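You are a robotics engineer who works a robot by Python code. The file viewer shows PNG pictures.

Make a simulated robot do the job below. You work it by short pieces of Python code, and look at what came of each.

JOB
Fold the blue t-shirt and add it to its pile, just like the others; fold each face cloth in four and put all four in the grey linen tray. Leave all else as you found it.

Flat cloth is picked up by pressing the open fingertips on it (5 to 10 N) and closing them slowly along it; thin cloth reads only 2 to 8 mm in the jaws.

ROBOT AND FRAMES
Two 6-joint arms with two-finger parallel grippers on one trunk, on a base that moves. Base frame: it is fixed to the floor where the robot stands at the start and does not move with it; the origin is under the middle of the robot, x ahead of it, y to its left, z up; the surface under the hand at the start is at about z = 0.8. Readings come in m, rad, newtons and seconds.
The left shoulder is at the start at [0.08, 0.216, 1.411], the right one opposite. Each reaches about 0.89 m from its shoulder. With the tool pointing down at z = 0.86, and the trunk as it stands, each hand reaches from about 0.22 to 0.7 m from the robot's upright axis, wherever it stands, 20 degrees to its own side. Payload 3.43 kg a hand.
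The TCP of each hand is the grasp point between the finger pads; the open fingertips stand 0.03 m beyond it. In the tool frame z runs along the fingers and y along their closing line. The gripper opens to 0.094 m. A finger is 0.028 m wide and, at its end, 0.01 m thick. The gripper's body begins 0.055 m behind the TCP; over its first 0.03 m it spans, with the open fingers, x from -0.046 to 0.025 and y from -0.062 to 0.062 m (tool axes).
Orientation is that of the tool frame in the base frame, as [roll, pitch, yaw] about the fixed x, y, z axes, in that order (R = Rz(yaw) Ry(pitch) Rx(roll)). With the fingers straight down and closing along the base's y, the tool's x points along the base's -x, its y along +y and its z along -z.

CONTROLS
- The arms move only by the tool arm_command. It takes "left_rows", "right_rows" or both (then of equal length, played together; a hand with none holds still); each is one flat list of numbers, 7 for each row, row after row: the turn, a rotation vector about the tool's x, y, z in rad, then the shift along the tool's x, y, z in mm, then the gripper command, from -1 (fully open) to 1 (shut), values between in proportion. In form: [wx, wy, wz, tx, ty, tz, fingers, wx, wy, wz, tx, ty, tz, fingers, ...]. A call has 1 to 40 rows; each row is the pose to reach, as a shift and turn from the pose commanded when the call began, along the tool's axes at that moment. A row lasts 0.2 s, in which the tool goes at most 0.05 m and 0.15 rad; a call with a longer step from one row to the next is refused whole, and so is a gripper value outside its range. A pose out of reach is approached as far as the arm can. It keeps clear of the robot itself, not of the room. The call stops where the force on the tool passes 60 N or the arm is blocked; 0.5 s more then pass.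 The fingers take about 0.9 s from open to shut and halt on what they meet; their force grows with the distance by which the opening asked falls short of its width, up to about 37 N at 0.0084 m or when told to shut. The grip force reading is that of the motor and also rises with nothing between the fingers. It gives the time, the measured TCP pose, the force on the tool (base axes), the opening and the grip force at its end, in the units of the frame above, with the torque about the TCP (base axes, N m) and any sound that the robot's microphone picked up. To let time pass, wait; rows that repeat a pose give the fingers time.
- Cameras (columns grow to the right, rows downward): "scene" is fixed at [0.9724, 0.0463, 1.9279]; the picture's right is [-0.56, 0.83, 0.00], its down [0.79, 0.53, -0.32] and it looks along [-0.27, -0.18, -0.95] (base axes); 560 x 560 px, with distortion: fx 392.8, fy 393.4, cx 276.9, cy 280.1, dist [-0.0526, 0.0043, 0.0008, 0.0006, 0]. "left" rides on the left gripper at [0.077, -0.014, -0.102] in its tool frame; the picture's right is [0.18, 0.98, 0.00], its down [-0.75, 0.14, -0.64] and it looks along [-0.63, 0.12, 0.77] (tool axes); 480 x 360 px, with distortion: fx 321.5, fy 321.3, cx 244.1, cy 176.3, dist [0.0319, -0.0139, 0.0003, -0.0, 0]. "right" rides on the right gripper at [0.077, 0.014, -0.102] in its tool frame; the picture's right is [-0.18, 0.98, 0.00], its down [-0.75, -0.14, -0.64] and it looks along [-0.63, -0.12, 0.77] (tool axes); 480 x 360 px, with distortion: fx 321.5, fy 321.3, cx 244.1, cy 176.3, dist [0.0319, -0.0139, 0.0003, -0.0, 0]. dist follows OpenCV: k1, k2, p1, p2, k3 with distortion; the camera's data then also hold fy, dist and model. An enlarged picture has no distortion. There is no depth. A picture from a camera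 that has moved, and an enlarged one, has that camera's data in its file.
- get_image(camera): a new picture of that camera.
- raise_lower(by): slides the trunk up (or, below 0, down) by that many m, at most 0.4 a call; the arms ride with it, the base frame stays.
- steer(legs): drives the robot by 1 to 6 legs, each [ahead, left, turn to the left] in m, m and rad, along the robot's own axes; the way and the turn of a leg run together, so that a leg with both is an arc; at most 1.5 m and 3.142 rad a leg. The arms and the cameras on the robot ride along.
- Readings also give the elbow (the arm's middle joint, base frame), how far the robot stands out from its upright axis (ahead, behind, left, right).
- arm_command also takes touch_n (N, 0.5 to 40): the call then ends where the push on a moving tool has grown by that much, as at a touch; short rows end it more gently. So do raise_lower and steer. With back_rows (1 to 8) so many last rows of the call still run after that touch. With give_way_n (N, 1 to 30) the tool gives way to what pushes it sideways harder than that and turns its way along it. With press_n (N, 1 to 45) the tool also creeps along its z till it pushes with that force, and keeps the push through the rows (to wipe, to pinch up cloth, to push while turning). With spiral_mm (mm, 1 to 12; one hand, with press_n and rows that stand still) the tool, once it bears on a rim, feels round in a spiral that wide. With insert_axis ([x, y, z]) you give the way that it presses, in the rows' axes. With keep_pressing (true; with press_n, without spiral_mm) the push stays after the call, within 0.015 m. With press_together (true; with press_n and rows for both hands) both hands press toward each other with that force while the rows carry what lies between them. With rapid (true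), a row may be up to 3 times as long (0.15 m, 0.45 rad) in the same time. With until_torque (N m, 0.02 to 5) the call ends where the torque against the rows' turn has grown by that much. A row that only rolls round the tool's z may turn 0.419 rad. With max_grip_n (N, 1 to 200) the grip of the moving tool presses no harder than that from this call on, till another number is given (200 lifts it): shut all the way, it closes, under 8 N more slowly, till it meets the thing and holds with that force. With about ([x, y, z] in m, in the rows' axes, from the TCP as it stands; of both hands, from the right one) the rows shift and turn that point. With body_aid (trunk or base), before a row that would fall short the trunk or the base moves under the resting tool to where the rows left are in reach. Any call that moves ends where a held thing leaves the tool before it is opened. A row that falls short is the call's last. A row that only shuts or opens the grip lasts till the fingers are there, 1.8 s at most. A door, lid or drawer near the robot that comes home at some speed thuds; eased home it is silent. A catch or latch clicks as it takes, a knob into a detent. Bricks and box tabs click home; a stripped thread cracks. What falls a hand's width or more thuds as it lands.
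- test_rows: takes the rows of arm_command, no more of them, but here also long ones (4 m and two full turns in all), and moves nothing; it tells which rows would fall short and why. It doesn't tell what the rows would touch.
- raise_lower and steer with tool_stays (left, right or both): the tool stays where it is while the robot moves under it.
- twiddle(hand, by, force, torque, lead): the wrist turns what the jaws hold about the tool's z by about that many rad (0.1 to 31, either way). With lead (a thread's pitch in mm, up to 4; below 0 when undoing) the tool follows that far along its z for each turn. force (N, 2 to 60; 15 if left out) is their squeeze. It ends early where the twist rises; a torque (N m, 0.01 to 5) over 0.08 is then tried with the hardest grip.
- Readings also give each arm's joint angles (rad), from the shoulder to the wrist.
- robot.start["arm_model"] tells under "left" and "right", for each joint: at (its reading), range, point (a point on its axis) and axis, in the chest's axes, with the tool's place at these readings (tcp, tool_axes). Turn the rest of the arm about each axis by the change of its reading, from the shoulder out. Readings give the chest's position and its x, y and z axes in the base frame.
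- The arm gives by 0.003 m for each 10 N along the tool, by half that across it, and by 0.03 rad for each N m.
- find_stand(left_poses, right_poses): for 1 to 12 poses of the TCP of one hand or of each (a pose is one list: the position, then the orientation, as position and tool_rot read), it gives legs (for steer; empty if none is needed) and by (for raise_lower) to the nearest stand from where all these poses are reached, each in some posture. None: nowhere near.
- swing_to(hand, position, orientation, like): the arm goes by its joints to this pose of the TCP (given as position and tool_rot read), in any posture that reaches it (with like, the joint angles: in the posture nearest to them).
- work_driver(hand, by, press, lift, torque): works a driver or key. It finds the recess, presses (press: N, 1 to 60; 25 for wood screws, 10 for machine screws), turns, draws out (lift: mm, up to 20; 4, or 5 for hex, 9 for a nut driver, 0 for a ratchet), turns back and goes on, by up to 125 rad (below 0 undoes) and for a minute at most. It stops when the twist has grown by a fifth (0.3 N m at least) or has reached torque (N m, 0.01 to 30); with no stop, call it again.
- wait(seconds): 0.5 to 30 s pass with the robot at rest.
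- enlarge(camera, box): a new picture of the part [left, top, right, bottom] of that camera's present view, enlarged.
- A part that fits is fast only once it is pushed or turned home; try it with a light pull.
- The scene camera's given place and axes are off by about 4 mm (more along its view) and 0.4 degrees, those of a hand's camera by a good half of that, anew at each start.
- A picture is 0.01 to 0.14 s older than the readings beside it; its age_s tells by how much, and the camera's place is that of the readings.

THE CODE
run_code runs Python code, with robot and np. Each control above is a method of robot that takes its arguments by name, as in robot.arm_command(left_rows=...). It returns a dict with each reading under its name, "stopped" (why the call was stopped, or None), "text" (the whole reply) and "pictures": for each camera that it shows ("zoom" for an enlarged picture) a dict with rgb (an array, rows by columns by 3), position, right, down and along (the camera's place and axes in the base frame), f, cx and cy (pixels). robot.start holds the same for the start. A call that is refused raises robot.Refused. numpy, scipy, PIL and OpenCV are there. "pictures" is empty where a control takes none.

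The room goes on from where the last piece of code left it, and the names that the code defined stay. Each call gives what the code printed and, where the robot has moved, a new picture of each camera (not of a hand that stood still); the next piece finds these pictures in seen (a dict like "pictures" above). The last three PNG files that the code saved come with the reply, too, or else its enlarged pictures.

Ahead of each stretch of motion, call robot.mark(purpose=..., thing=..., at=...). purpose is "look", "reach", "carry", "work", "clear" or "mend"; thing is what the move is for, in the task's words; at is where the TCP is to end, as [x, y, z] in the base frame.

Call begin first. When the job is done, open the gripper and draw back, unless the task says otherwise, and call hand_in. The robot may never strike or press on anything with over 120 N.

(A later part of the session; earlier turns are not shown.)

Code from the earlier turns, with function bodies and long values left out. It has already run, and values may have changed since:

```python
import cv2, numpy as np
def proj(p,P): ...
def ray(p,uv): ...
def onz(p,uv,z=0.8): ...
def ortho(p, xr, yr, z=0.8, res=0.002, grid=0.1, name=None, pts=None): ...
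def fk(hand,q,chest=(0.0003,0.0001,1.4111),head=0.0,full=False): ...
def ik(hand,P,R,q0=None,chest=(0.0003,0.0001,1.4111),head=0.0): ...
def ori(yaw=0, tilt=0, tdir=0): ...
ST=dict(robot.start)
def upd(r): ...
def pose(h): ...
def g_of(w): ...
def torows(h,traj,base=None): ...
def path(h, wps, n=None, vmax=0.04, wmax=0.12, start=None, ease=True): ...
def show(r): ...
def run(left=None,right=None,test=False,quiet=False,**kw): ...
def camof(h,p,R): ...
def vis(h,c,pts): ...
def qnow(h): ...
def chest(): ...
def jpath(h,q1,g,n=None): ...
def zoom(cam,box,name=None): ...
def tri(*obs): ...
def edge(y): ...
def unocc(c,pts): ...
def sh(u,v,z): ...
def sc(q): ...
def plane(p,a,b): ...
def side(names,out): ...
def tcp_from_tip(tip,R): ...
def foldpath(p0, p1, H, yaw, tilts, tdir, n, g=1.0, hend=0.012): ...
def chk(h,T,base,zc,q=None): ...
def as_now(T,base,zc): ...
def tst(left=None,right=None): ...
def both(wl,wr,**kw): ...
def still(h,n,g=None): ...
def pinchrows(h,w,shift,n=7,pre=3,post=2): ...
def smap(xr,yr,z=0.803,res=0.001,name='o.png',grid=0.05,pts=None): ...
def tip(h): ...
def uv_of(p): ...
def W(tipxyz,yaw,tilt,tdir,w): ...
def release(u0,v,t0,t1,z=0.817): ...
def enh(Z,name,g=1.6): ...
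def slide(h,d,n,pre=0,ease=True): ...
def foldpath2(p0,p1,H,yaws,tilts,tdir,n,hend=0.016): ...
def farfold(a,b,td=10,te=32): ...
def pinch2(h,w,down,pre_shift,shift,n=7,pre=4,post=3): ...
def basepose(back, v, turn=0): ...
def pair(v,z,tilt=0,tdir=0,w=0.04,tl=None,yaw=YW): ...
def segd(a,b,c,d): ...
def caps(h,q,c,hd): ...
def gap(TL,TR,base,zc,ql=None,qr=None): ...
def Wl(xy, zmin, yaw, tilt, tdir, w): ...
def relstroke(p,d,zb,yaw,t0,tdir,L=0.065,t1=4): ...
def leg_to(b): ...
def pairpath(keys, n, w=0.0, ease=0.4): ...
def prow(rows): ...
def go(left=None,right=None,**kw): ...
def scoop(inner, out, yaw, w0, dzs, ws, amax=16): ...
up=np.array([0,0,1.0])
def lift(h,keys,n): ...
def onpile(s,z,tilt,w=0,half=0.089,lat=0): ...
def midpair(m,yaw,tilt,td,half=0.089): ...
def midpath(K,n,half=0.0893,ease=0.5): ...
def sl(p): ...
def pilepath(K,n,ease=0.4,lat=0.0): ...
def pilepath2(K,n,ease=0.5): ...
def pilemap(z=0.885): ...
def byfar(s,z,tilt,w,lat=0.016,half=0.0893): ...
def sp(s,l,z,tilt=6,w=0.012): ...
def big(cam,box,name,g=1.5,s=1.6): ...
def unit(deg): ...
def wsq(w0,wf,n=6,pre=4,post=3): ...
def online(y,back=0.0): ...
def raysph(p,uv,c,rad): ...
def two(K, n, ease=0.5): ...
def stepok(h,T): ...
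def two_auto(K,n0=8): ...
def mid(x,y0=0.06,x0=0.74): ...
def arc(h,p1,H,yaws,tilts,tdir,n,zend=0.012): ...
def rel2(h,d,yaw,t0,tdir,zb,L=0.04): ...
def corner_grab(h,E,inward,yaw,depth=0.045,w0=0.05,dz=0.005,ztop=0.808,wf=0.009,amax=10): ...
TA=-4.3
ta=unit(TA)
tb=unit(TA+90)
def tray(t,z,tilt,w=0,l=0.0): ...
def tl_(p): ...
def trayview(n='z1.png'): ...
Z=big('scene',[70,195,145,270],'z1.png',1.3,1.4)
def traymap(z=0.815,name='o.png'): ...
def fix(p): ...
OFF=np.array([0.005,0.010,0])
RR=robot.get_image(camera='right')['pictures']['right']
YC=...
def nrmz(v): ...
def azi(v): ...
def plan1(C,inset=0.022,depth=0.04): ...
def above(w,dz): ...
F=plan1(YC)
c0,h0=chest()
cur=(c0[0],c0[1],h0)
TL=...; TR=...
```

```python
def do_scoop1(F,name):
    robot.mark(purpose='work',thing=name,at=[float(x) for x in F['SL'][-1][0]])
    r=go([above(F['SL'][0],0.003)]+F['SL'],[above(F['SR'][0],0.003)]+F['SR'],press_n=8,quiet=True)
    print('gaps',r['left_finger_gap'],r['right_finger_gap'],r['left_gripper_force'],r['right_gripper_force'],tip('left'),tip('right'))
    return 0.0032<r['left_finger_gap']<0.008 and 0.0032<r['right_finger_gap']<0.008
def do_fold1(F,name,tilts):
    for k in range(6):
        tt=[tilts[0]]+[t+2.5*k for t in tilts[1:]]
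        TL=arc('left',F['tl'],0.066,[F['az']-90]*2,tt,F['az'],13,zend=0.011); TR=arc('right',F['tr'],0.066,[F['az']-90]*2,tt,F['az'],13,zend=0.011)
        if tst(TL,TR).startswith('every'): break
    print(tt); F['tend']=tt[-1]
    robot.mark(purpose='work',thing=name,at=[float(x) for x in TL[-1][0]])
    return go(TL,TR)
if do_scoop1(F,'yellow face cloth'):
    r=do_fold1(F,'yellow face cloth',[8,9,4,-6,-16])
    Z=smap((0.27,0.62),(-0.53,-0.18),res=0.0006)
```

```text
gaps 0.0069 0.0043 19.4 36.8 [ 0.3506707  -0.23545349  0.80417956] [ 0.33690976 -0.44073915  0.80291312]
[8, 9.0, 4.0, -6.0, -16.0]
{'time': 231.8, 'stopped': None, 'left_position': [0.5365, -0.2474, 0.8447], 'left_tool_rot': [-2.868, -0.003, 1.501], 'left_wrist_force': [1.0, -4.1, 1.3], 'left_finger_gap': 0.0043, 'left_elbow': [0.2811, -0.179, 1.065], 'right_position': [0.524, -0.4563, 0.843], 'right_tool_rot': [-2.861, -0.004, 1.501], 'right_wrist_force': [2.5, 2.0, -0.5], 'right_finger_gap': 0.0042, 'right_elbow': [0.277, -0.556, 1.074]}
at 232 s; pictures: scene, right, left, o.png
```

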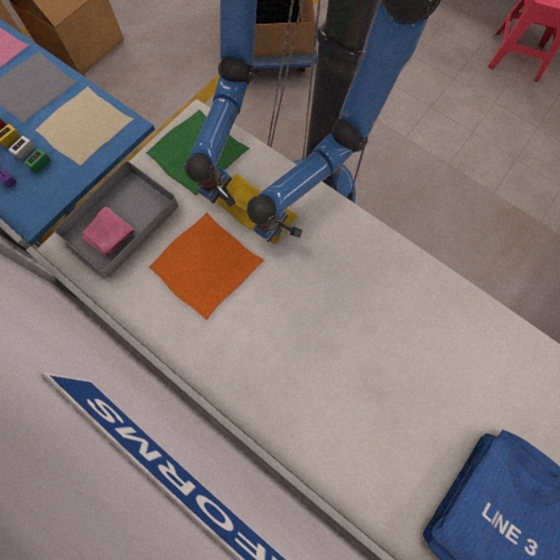

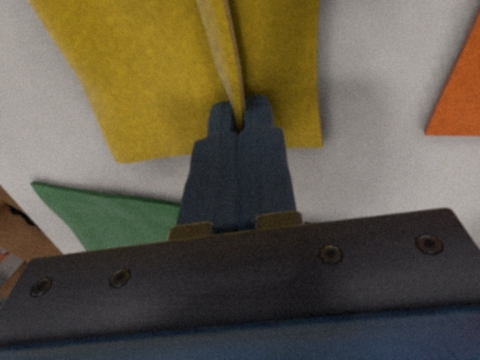

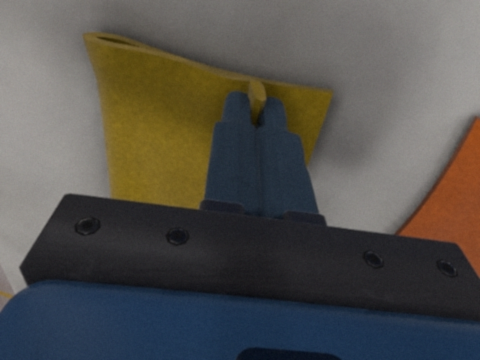

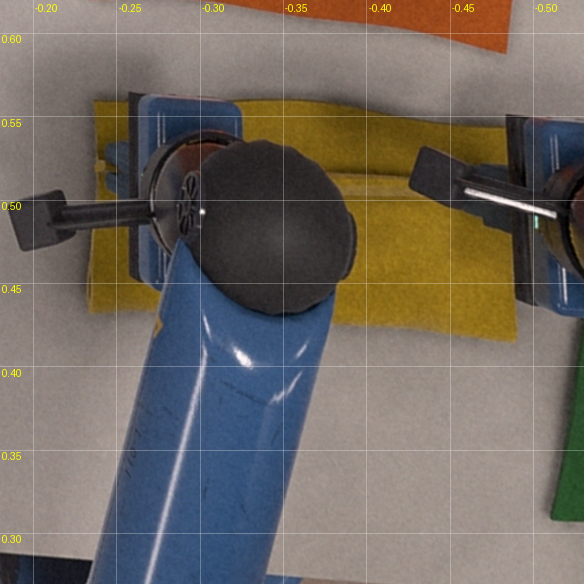

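```python
def rel3(h,d,yaw,t0,tdir,zb,L=0.045):
    p=tip(h); T=[]
    for s,w,f in [(0.005,0.014,0.8),(0.013,0.03,0.45),(0.021,0.03,0.1),(0.021+(L-0.021)*0.5,0.028,0),(L,0.026,0)]:
        T.append(Wl(p+d*s,zb,yaw,t0*f,tdir,w))
    T.append(Wl(p+d*(L+0.004),zb+0.018,yaw,1,tdir,0.026)); return T
def release1(F,park):
    e1=F['e1']; az=F['az']; e2=unit(az+90)
    TL=rel3('left',e1,az-90,F['tend'],az,0.8145); TR=rel3('right',e1,az-90,F['tend'],az,0.8145)
    endL=F['tl']+0.04*e1+0.022*e2-0.062*e1; endL[2]=0
    hov=W(endL-0.02*e2+0.868*up,az,3,az,0.05)
    b=path('right',[W(tip('right')+0.035*e1+0.03*e2+0.05*up,az-68,5,az,0.035),hov],start=TR[-1],wmax=0.135)
    a=path('left',[W(tip('left')+0.04*e1+0.06*e2+0.055*up,az-90,6,az,0.035),park],start=TL[-1],n=len(b)-4); a+=[a[-1]]*4
    TL+=a;TR+=b; g=gap(TL,TR,cur,c0[2]).min(); print(len(TL),g); assert g>0.015
    return TL,TR
TL,TR=release1(F,W((0.60,-0.03,0.90),-94,6,0,0.046))
robot.mark(purpose='clear',thing='yellow face cloth',at=[float(x) for x in TR[-1][0]])
r=go(TL,TR)
Z=smap((0.35,0.65),(-0.53,-0.18),res=0.0006); big('right',[0,0,400,300],'z2.png',1.5,1.5);
```

```text
21 0.055
{'time': 236.6, 'stopped': None, 'left_position': [0.5979, -0.0299, 0.9302], 'left_tool_rot': [3.042, -0.005, 1.501], 'left_wrist_force': [0.7, -2.9, -0.1], 'left_finger_gap': 0.0456, 'left_elbow': [0.282, -0.132, 1.066], 'right_position': [0.5037, -0.2429, 0.8973], 'right_tool_rot': [-3.138, 0.047, 3.075], 'right_wrist_force': [1.4, 0.1, -0.9], 'right_finger_gap': 0.0512, 'right_elbow': [0.276, -0.475, 1.092]}
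at 237 s; pictures: scene, right, left, o.png, z2.png
```

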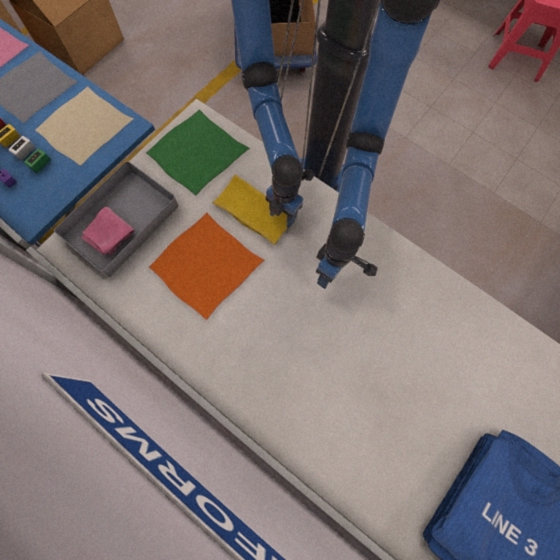

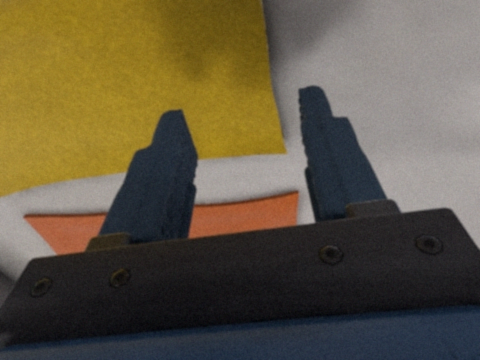

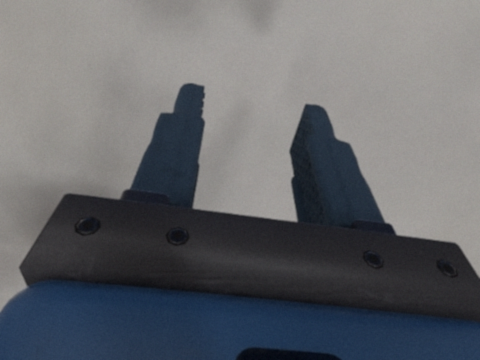

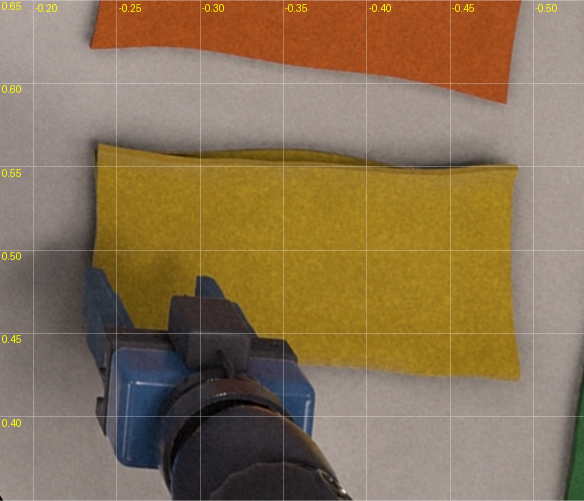

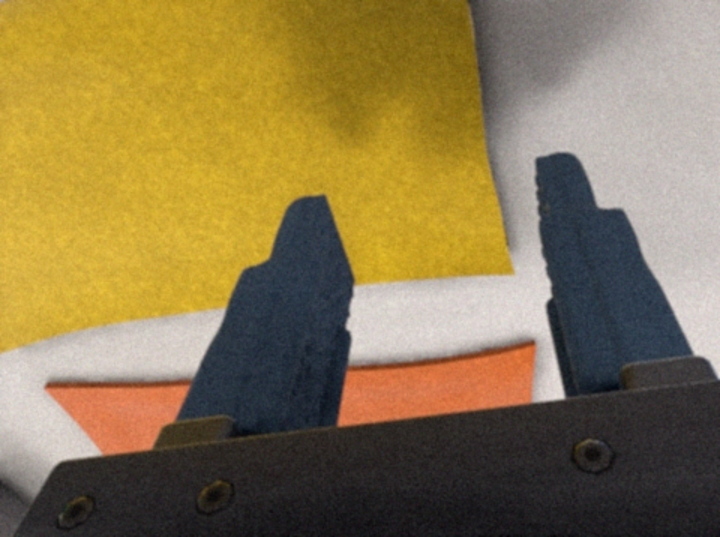

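```python
def fold2(name,ML,MR,tend=-22):
    d=nrmz(MR-ML); yaw=azi(d)+90; td=azi(d)
    T,S=corner_grab('right',ML,d,yaw)
    robot.mark(purpose='reach',thing=name,at=[float(x) for x in S[0][0]])
    go(None,T,quiet=True)
    robot.mark(purpose='work',thing=name,at=[float(x) for x in S[-1][0]])
    r=go(None,S,press_n=8,quiet=True); print('gap',r['right_finger_gap'],r['right_gripper_force'],tip('right'))
    if not r['right_finger_gap']>0.0065: return None
    for k in range(8):
        te=tend+3*k; TR=arc('right',MR-0.046*d+0.812*up,0.06,[yaw,yaw],[10,10,2,te*0.5,te],td,13,zend=0.012)
        if tst(None,TR).startswith('every'): break
    robot.mark(purpose='work',thing=name,at=[float(x) for x in TR[-1][0]])
    r=go(None,TR); return dict(d=d,yaw=yaw,td=td,te=te,MR=MR)
G=fold2('yellow face cloth',np.array([0.50,-0.236,0])+OFF,np.array([0.486,-0.488,0])+OFF); print(G)
Z=smap((0.35,0.65),(-0.56,-0.26),res=0.0006)
```

```text
gap 0.0081 32.7 [ 0.50359498 -0.26365458  0.80643045]
{'time': 243.7, 'stopped': None, 'left_position': [0.598, -0.0296, 0.9299], 'left_tool_rot': [3.042, -0.005, 1.501], 'left_wrist_force': [2.3, -2.7, -0.4], 'left_finger_gap': 0.0456, 'left_elbow': [0.282, -0.132, 1.066], 'right_position': [0.4912, -0.4463, 0.8483], 'right_tool_rot': [2.759, 0.005, 3.08], 'right_wrist_force': [2.0, 0.0, -1.1], 'right_finger_gap': 0.0073, 'right_elbow': [0.173, -0.589, 1.056]}
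{'d': array([-0.05547002, -0.99846035,  0.        ]), 'yaw': -3.179830119864235, 'td': -93.17983011986423, 'te': -22, 'MR': array([ 0.491, -0.478,  0.   ])}
at 244 s; pictures: scene, right, o.png
```

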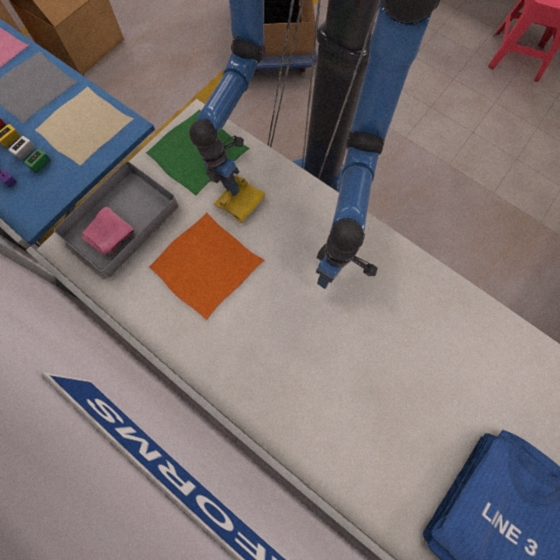

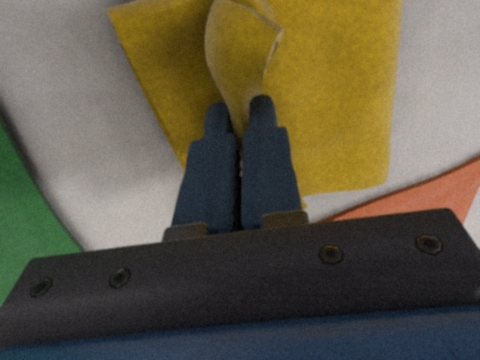

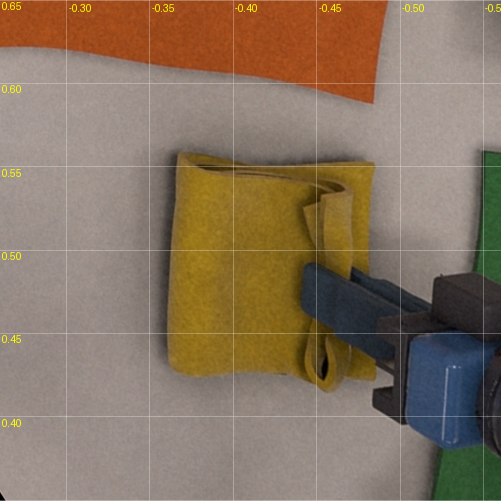

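```python
def release2(G,name):
    p=tip('right'); d=G['d']; te=G['te']; TR=[]
    for s,w,z,t in [(0.006,0.018,0.822,te*0.85),(0.014,0.034,0.823,te*0.55),(0.022,0.034,0.8235,te*0.25),(0.032,0.03,0.8235,0),(0.042,0.026,0.8235,0),(0.052,0.022,0.824,0),(0.054,0.022,0.84,0)]:
        TR.append(Wl(p+d*s,z,G['yaw'],t,G['td'],w))
    TR+=[W(G['MR']-0.008*d+0.856*up,G['yaw'],-4,G['td'],0.04),W(G['MR']-0.02*d+0.858*up,G['yaw'],-8,G['td'],0.055)]
    robot.mark(purpose='clear',thing=name,at=[float(x) for x in TR[-1][0]])
    return go(None,TR)
r=release2(G,'yellow face cloth')
Z=smap((0.35,0.65),(-0.56,-0.26),res=0.0006); big('right',[80,0,440,270],'z2.png',1.5,1.5);
```

```text
{'time': 245.9, 'stopped': None, 'left_position': [0.5979, -0.0299, 0.93], 'left_tool_rot': [3.042, -0.005, 1.501], 'left_wrist_force': [2.3, -2.8, -0.4], 'left_finger_gap': 0.0456, 'left_elbow': [0.282, -0.132, 1.066], 'right_position': [0.4921, -0.4626, 0.8878], 'right_tool_rot': [3.005, -0.005, 3.089], 'right_wrist_force': [0.8, 0.3, -0.4], 'right_finger_gap': 0.0553, 'right_elbow': [0.188, -0.584, 1.057]}
at 246 s; pictures: scene, right, o.png, z2.png
```

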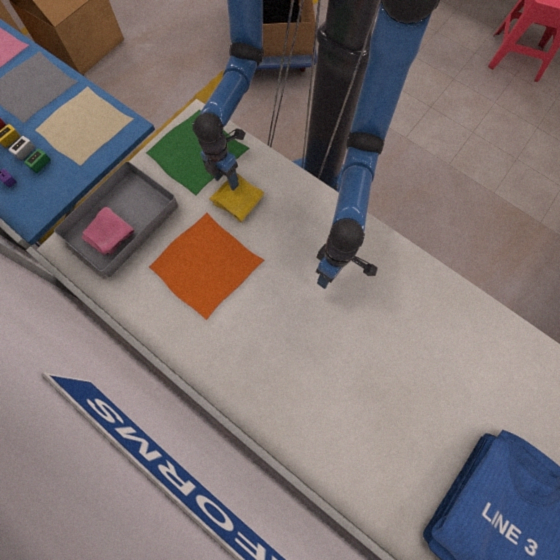

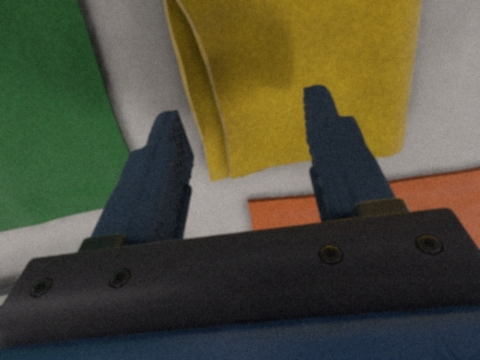

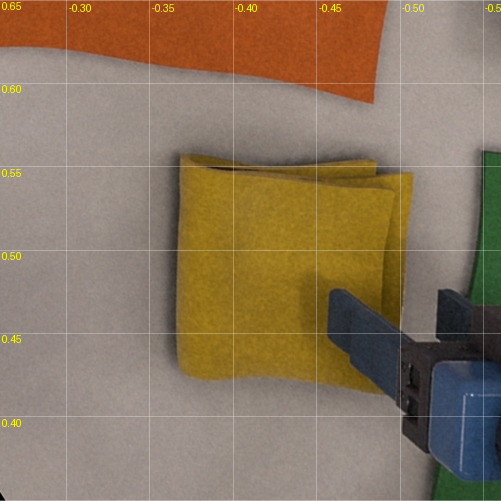

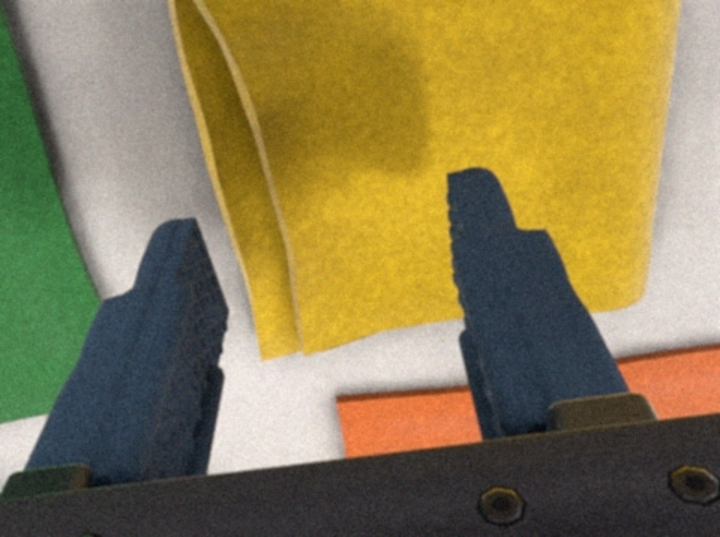

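```python
RR=seen['right']; c1=onz(RR,(210,181),0.811); c2=onz(RR,(166,1),0.811); print(c1,c2)
def pickpad(name,E,inward,depth=0.056):
    yaw=azi(inward)-90
    T,S=corner_grab('right',E,inward,yaw,depth=depth,w0=depth+0.005,dz=0.009,ztop=0.813,wf=0.015,amax=14)
    robot.mark(purpose='reach',thing=name,at=[float(x) for x in S[0][0]])
    go(None,T,quiet=True)
    robot.mark(purpose='work',thing=name,at=[float(x) for x in S[-1][0]])
    r=go(None,S,press_n=8,quiet=True); print('gap',r['right_finger_gap'],r['right_gripper_force'],tip('right')); return r
dd=nrmz(c2-c1); E=c1+0.062*dd; E[2]=0; print(E,azi(dd))
r=pickpad('folded yellow face cloth',E,unit(87))
Z=smap((0.35,0.65),(-0.56,-0.26),res=0.0006); big('right',[80,0,440,270],'z2.png',1.5,1.5); enh(Z,'z1.png',1.3)
```

```text
[ 0.55633503 -0.49323355  0.811     ] [ 0.4423014  -0.47923895  0.811     ]
[ 0.49479671 -0.48568136  0.        ] 173.00345055179562
gap 0.0123 35.4 [ 0.49818506 -0.43686441  0.81206773]
at 250 s; pictures: scene, right, o.png, z2.png, z1.png
```

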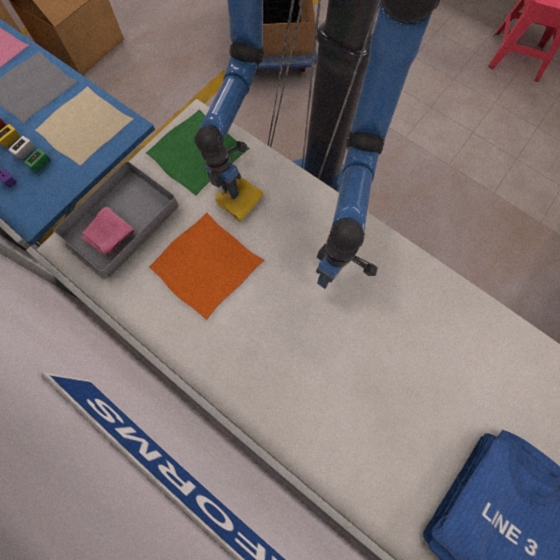

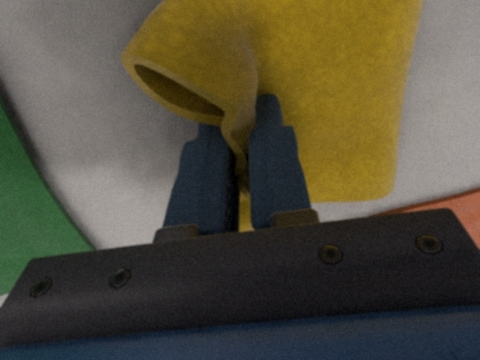

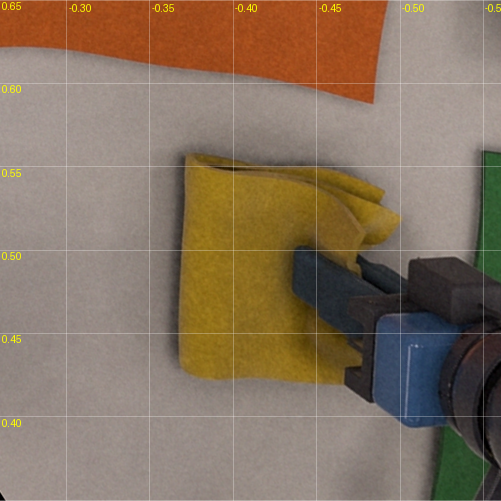

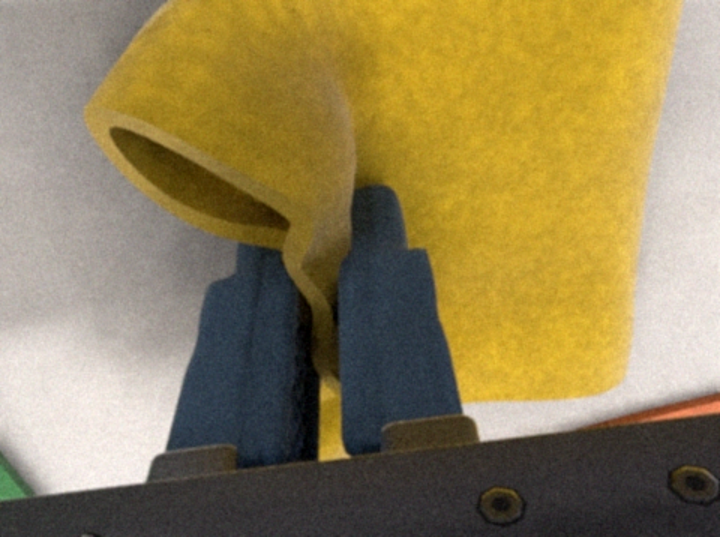

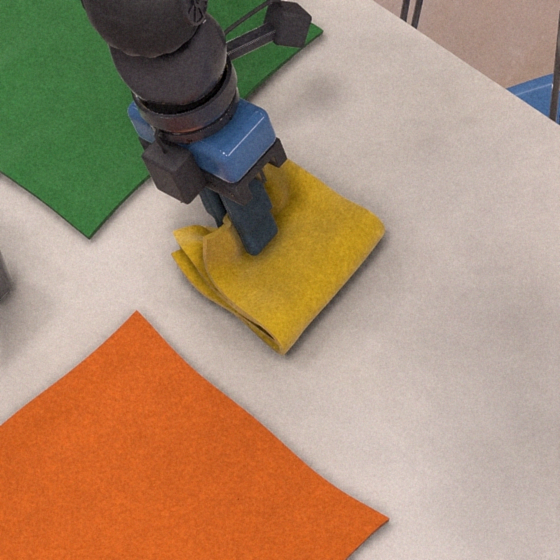

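```python
def carry_to_tray(name,inward,end,zmid=0.955):
    p=tip('right'); y0=azi(inward)-90; e=end[0]+0.03*end[1][:,2]
    m=(p+e)/2; m[2]=zmid
    TR=path('right',[W(p+0.012*inward+0.05*up,y0-3,14,y0+75,0),W(p+0.25*(e-p)*[1,1,0]+0.115*up,y0-30,20,30,0),end],wmax=0.125)
    robot.mark(purpose='carry',thing=name,at=[float(x) for x in end[0]])
    return go(None,TR)
r=carry_to_tray('folded yellow face cloth',unit(87),tray(0.14,0.955,32))
trayview(); big('right',[60,0,420,270],'z2.png',1.5,1.3);
```

```text
{'time': 254.3, 'stopped': None, 'left_position': [0.5979, -0.0296, 0.9299], 'left_tool_rot': [3.042, -0.005, 1.501], 'left_wrist_force': [0.4, -2.6, 0.5], 'left_finger_gap': 0.0456, 'left_elbow': [0.282, -0.132, 1.066], 'right_position': [0.7393, -0.6811, 0.9767], 'right_tool_rot': [2.592, 0.009, 1.497], 'right_wrist_force': [2.0, 2.1, -1.9], 'right_finger_gap': 0.0111, 'right_elbow': [0.323, -0.617, 1.092]}
at 254 s; pictures: scene, right, z1.png, z2.png
```

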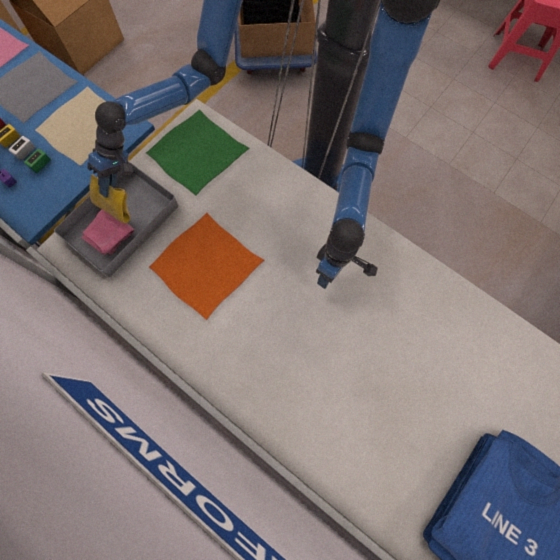

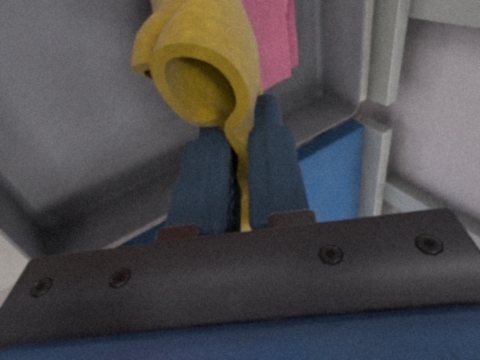

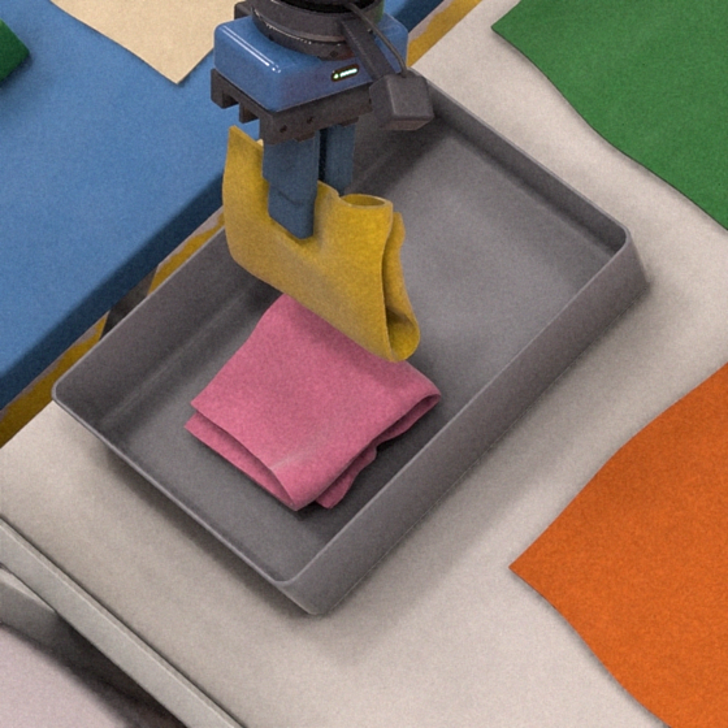

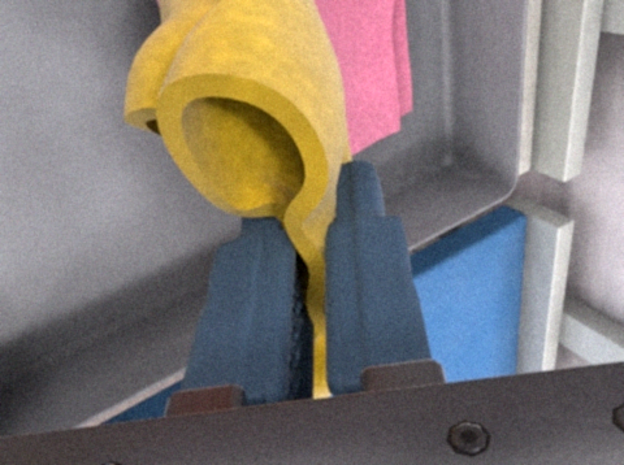

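```python
TR=path('right',[tray(0.142,0.90,34),tray(0.132,0.868,28),tray(0.105,0.84,15),tray(0.082,0.821,4)],vmax=0.022,wmax=0.09)
TR+=[tray(0.08,0.821,3,0.024),tray(0.077,0.822,2,0.038),tray(0.077,0.824,2,0.042),tray(0.078,0.842,2,0.042),tray(0.08,0.872,3,0.042),tray(0.08,0.9,5,0.044),tray(0.075,0.918,7,0.046,0.015)]
robot.mark(purpose='carry',thing='folded yellow face cloth',at=[float(x) for x in tray(0.082,0.821,4)[0]])
r=go(None,TR)
trayview(); big('right',[100,0,460,270],'z2.png',1.5,1.3); traymap();
```

```text
{'time': 258.5, 'stopped': None, 'left_position': [0.5982, -0.0298, 0.9298], 'left_tool_rot': [3.042, -0.005, 1.501], 'left_wrist_force': [1.3, -3.1, 0.1], 'left_finger_gap': 0.0456, 'left_elbow': [0.282, -0.132, 1.066], 'right_position': [0.688, -0.6635, 0.9479], 'right_tool_rot': [3.019, -0.003, 1.494], 'right_wrist_force': [1.0, 0.3, -1.4], 'right_finger_gap': 0.0461, 'right_elbow': [0.35, -0.616, 1.105]}
at 259 s; pictures: scene, right, z1.png, z2.png, o.png
```

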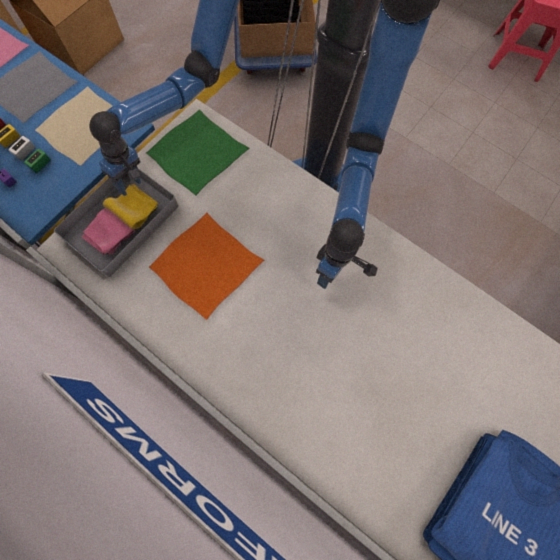

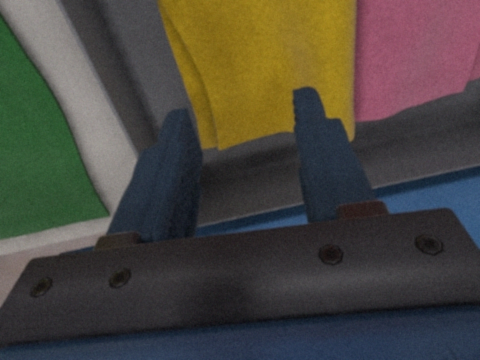

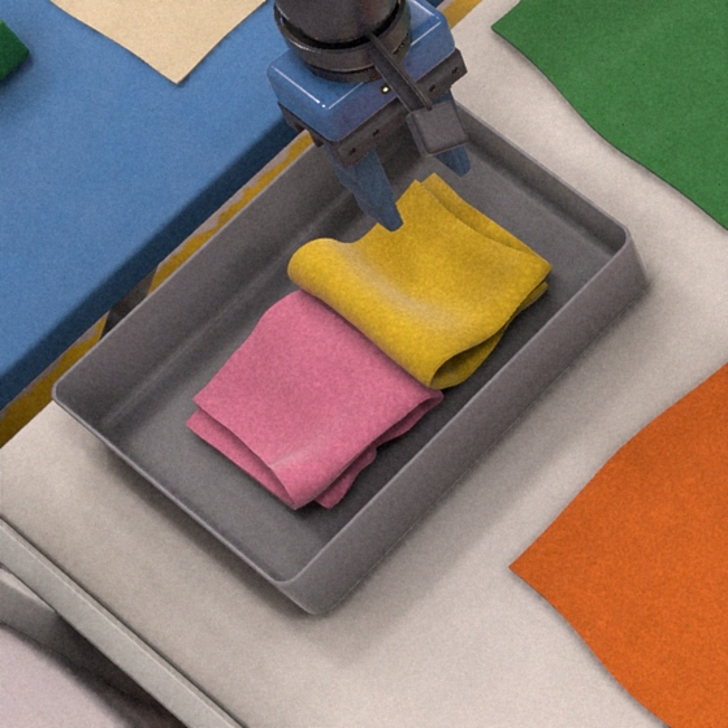

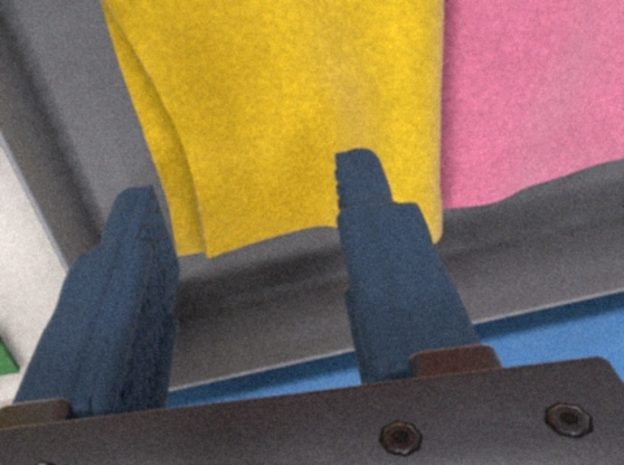

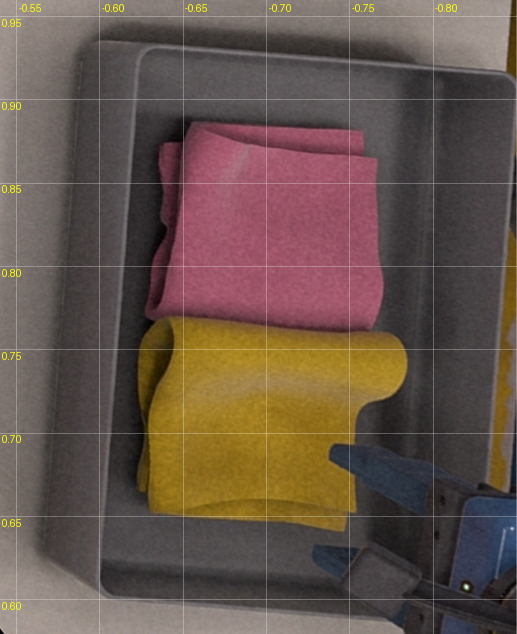

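```python
Z=big('scene',[90,175,170,255],'z1.png',1.3,1.4); RR=robot.get_image(camera='right')['pictures']['right']
for z in (0.82,0.83,0.84,0.85): print(z,tl_(onz(RR,(345,142),z)),tl_(onz(fix(seen['scene']),(105.5,201.5),z)))
```

```text
0.82 [ 0.1598 -0.0822  0.82  ] [ 0.1402 -0.0811  0.82  ]
0.83 [ 0.156  -0.0747  0.83  ] [ 0.1417 -0.0736  0.83  ]
0.84 [ 0.1523 -0.0672  0.84  ] [ 0.1432 -0.0661  0.84  ]
0.85 [ 0.1485 -0.0597  0.85  ] [ 0.1447 -0.0585  0.85  ]
at 259 s; pictures: z1.png
```

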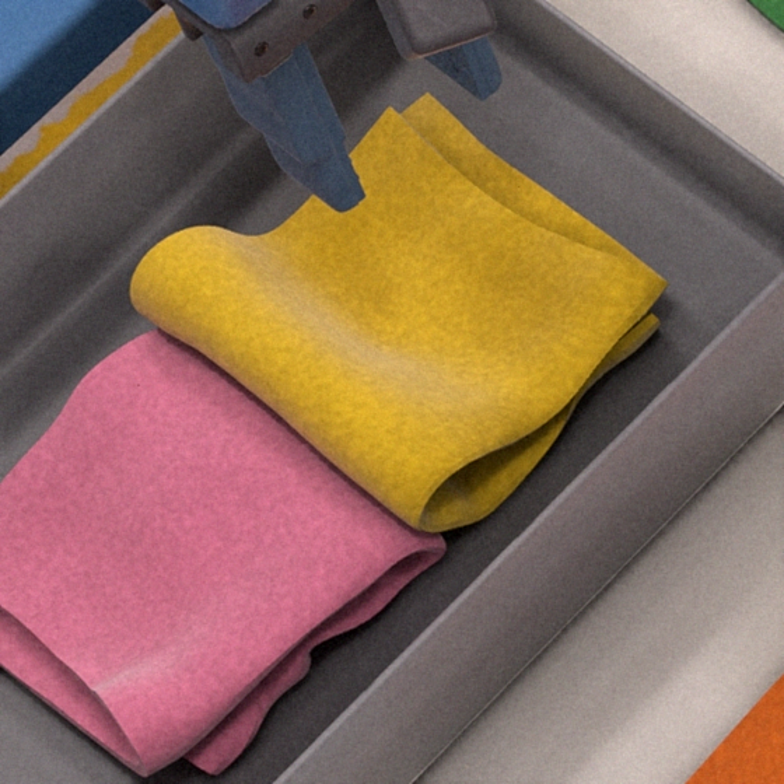

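```python
TR=path('right',[tray(0.08,0.86,2,0.03,0.0),tray(0.08,0.82,1,0.03,0.0)],vmax=0.03)
robot.mark(purpose='mend',thing='folded yellow face cloth',at=[float(x) for x in tray(0.058,0.815,1)[0]])
go(None,TR,quiet=True)
r=go(None,slide('right',-0.024*ta,5,pre=5),press_n=3.5); print(tl_(tip('right')))
Z=big('scene',[90,175,170,255],'z1.png',1.3,1.4)
```

```text
{'time': 262.5, 'stopped': None, 'left_position': [0.5979, -0.0295, 0.9298], 'left_tool_rot': [3.042, -0.005, 1.501], 'left_wrist_force': [0.8, -2.9, 0.1], 'left_finger_gap': 0.0456, 'left_elbow': [0.282, -0.132, 1.066], 'right_position': [0.6729, -0.6769, 0.849], 'right_tool_rot': [3.114, -0.002, 1.494], 'right_wrist_force': [3.5, -1.5, 3.5], 'right_finger_gap': 0.03, 'right_elbow': [0.357, -0.623, 1.11]}
[5.79e-02 4.00e-04 8.19e-01]
at 262 s; pictures: scene, right, z1.png
```

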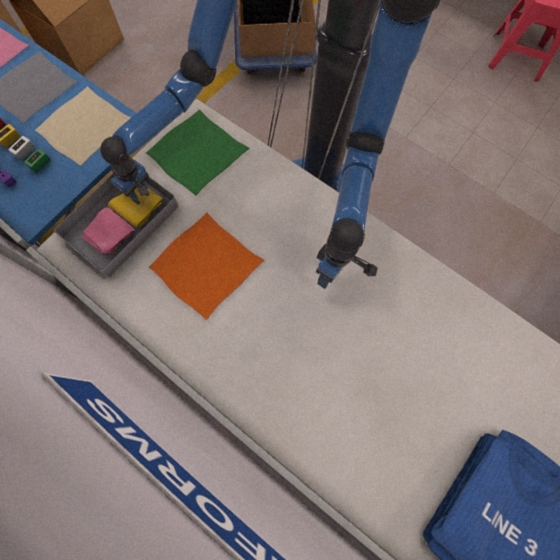

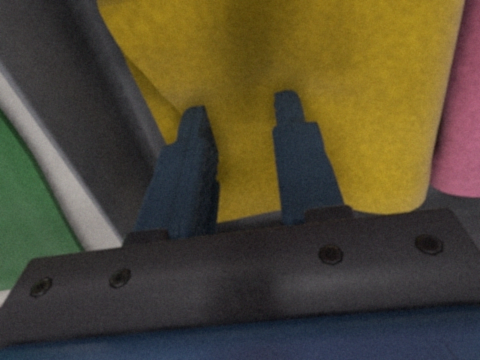

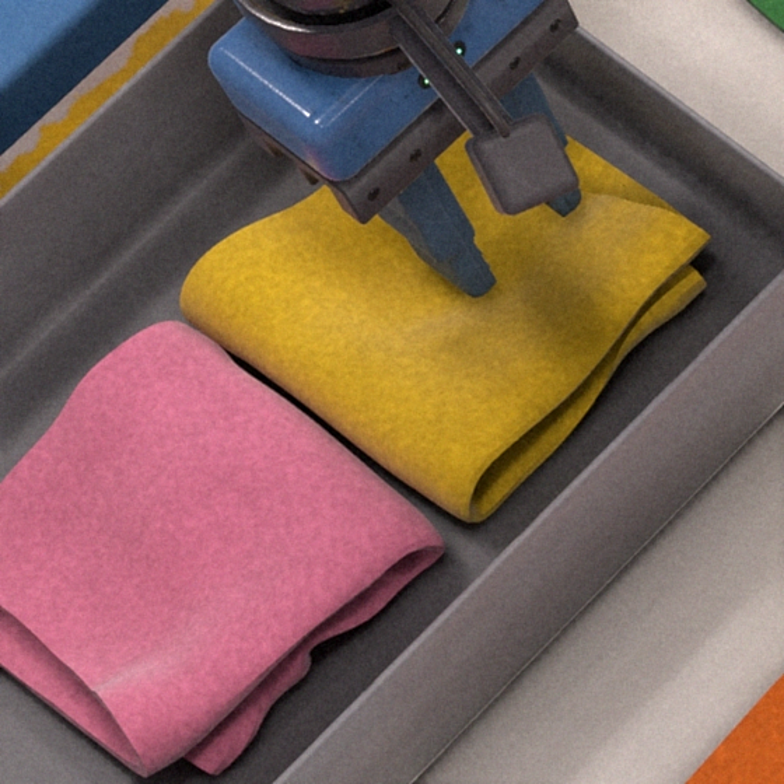

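```python
OC=dict(nl=np.array([0.621,-0.236,0])+OFF,nr=np.array([0.588,-0.485,0])+OFF,fl=np.array([0.871,-0.271,0])+OFF,fr=np.array([0.839,-0.52,0])+OFF)
F=plan1(OC); print(F['az'])
TR=path('right',[tray(0.06,0.85,2,0.03),tray(0.06,0.895,3,0.036,0.02),W((0.635,-0.54,0.90),-96,4,0,0.046),above(F['SR'][0],0.045),above(F['SR'][0],0.012)],vmax=0.035)
TL=path('left',[above(F['SL'][0],0.05),above(F['SL'][0],0.012)],n=len(TR))
print(len(TL),gap(TL,TR,cur,c0[2]).min(),[tuple(np.round(tl_(t[0]+0.03*t[1][:,2]),3)) for t in TR[:9]])
robot.mark(purpose='reach',thing='orange face cloth',at=[float(x) for x in F['SL'][0][0]])
r=go(TL,TR)
trayview();
```

```text
-7.9539067746444365
13 0.053 [(np.float64(0.059), np.float64(0.0), np.float64(0.839)), (np.float64(0.06), np.float64(0.001), np.float64(0.861)), (np.float64(0.06), np.float64(0.012), np.float64(0.887)), (np.float64(0.059), np.float64(0.027), np.float64(0.896)), (np.float64(0.049), np.float64(0.051), np.float64(0.898)), (np.float64(0.033), np.float64(0.083), np.float64(0.899)), (np.float64(0.017), np.float64(0.116), np.float64(0.9)), (np.float64(0.005), np.float64(0.146), np.float64(0.899)), (np.float64(-0.006), np.float64(0.178), np.float64(0.888))]
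{'time': 265.5, 'stopped': None, 'left_position': [0.638, -0.2493, 0.8452], 'left_tool_rot': [3.086, 0.0, 1.429], 'left_wrist_force': [1.6, -2.9, 1.1], 'left_finger_gap': 0.0456, 'left_elbow': [0.314, -0.183, 1.075], 'right_position': [0.6092, -0.4552, 0.8447], 'right_tool_rot': [3.094, 0.0, 1.433], 'right_wrist_force': [1.8, -1.1, -0.3], 'right_finger_gap': 0.0459, 'right_elbow': [0.296, -0.55, 1.081]}
at 265 s; pictures: scene, right, left, z1.png
```

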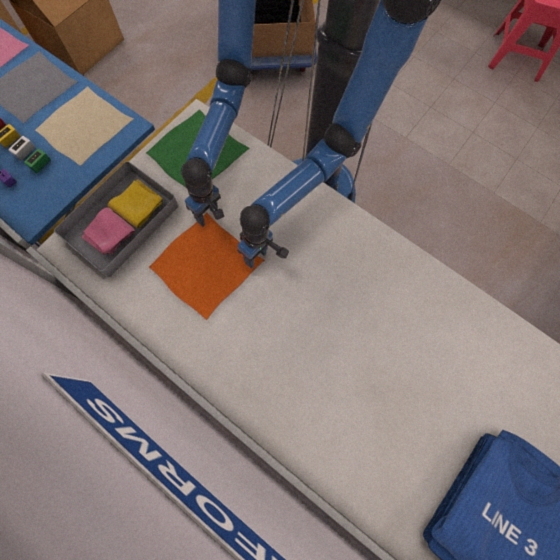

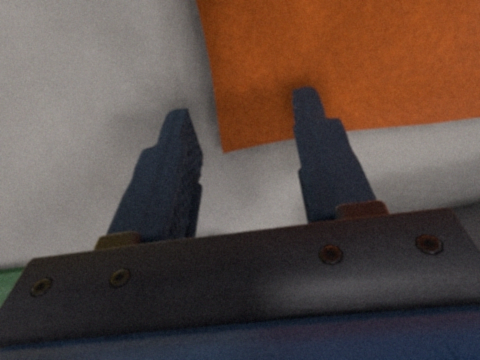

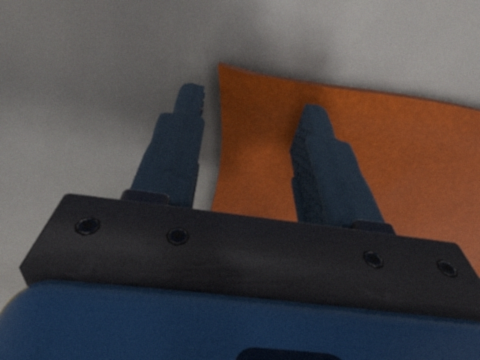

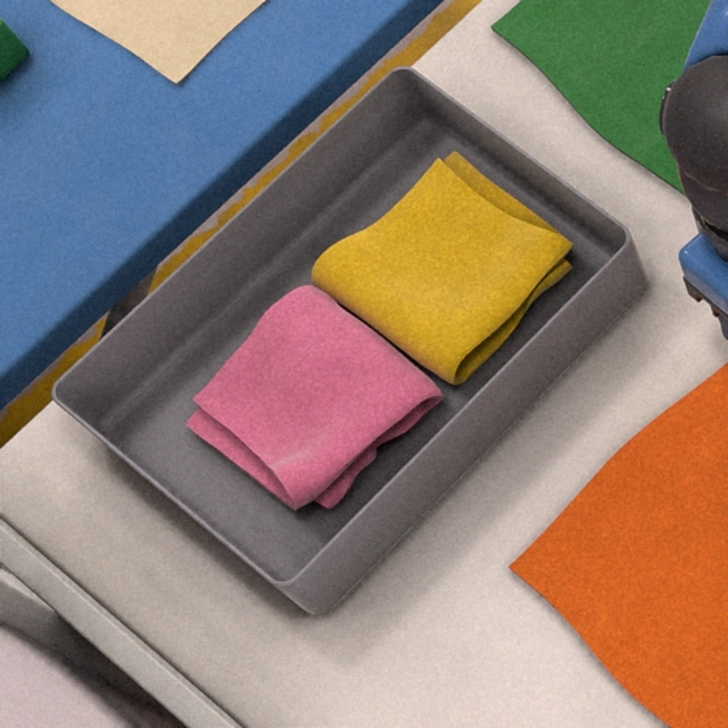

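```python
ok=do_scoop1(F,'orange face cloth')
if ok:
    D=np.array([-0.25,0.008,0])
    def drag(h):
        p=tip(h); return path(h,[W(p+D*0.08+0.009*up,F['az']-90,8,F['az'],0),W(p+D+0.008*up,F['az']-90,8,F['az'],0)],n=10)
    TL,TR=drag('left'),drag('right')
    robot.mark(purpose='work',thing='orange face cloth',at=[float(x) for x in TL[-1][0]])
    r=go(TL,TR)
    Z=smap((0.3,0.68),(-0.55,-0.18),res=0.0006)
```

```text
gaps 0.0076 0.0064 17.0 13.2 [ 0.65794757 -0.25385182  0.80312182] [ 0.63169806 -0.45781887  0.80193059]
{'time': 270.9, 'stopped': None, 'left_position': [0.4045, -0.2454, 0.839], 'left_tool_rot': [3.006, -0.002, 1.431], 'left_wrist_force': [3.0, -2.6, 2.0], 'left_finger_gap': 0.0045, 'left_elbow': [0.089, -0.108, 1.078], 'right_position': [0.3782, -0.4507, 0.8374], 'right_tool_rot': [3.009, 0.005, 1.433], 'right_wrist_force': [2.9, 0.8, -0.9], 'right_finger_gap': 0.0064, 'right_elbow': [0.101, -0.643, 1.066]}
at 271 s; pictures: scene, right, left, o.png
```

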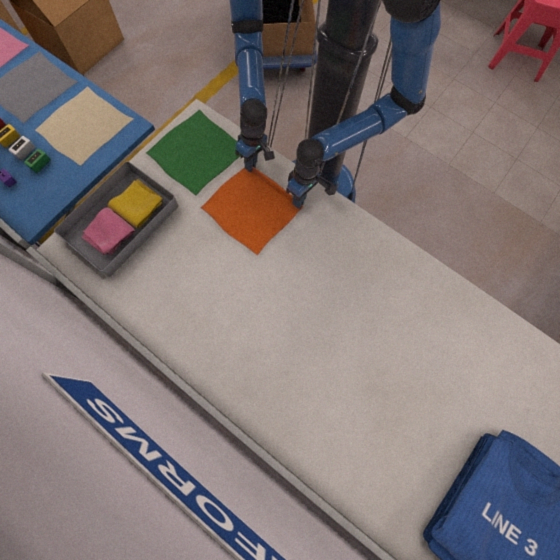

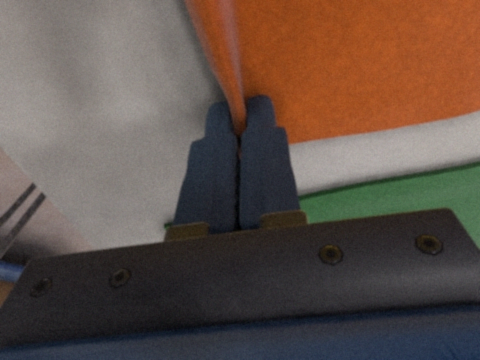

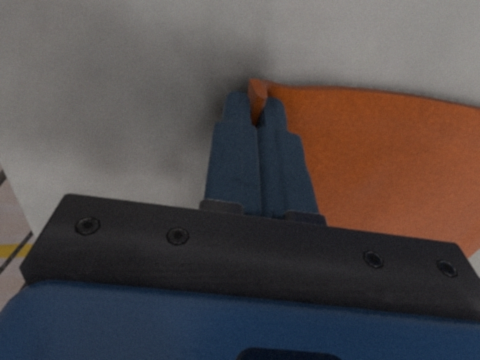

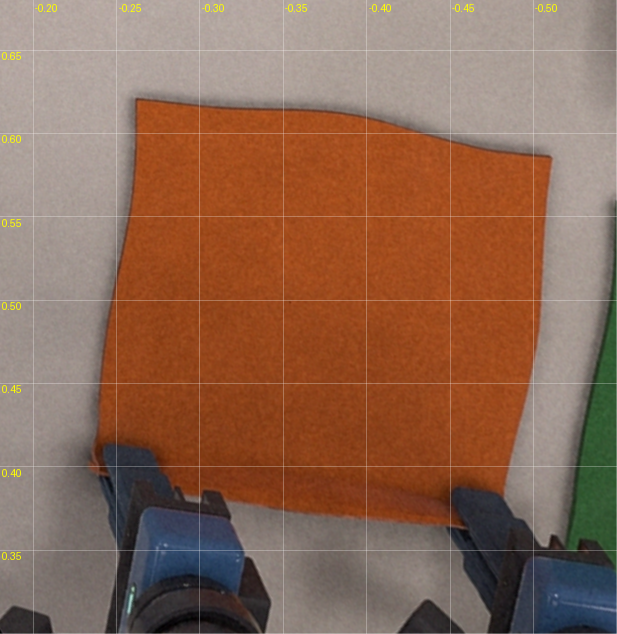

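```python
print(ST['left_gripper_force'],ST['right_gripper_force'])
OC2=dict(nl=OC['nl']+D,nr=OC['nr']+D,fl=np.array([0.621,-0.262,0])+OFF,fr=np.array([0.586,-0.511,0])+OFF)
F=plan1(OC2,depth=0.042)
r=do_fold1(F,'orange face cloth',[8,9,4,-6,-16])
TL,TR=release1(F,W((0.60,-0.03,0.90),-94,6,0,0.046))
robot.mark(purpose='clear',thing='orange face cloth',at=[float(x) for x in TR[-1][0]])
r=go(TL,TR)
Z=smap((0.4,0.7),(-0.55,-0.2),res=0.0006)
```

```text
37.1 13.4
[8, 9.0, 4.0, -6.0, -16.0]
{'time': 274.0, 'stopped': None, 'left_position': [0.5909, -0.2681, 0.8466], 'left_tool_rot': [-2.864, 0.003, 1.44], 'left_wrist_force': [1.6, -2.2, -0.4], 'left_finger_gap': 0.0043, 'left_elbow': [0.3389, -0.195, 1.085], 'right_position': [0.5617, -0.4741, 0.8477], 'right_tool_rot': [-2.862, -0.002, 1.436], 'right_wrist_force': [2.5, -0.8, -0.4], 'right_finger_gap': 0.0062, 'right_elbow': [0.308, -0.556, 1.086]}
21 0.054
{'time': 279.3, 'stopped': None, 'left_position': [0.5974, -0.0308, 0.9297], 'left_tool_rot': [3.042, -0.009, 1.499], 'left_wrist_force': [1.1, -3.6, 0.7], 'left_finger_gap': 0.0463, 'left_elbow': [0.281, -0.132, 1.066], 'right_position': [0.5583, -0.2641, 0.8974], 'right_tool_rot': [3.136, 0.054, 3.004], 'right_wrist_force': [1.3, -0.5, -1.6], 'right_finger_gap': 0.0482, 'right_elbow': [0.305, -0.473, 1.103]}
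at 279 s; pictures: scene, right, left, o.png
```

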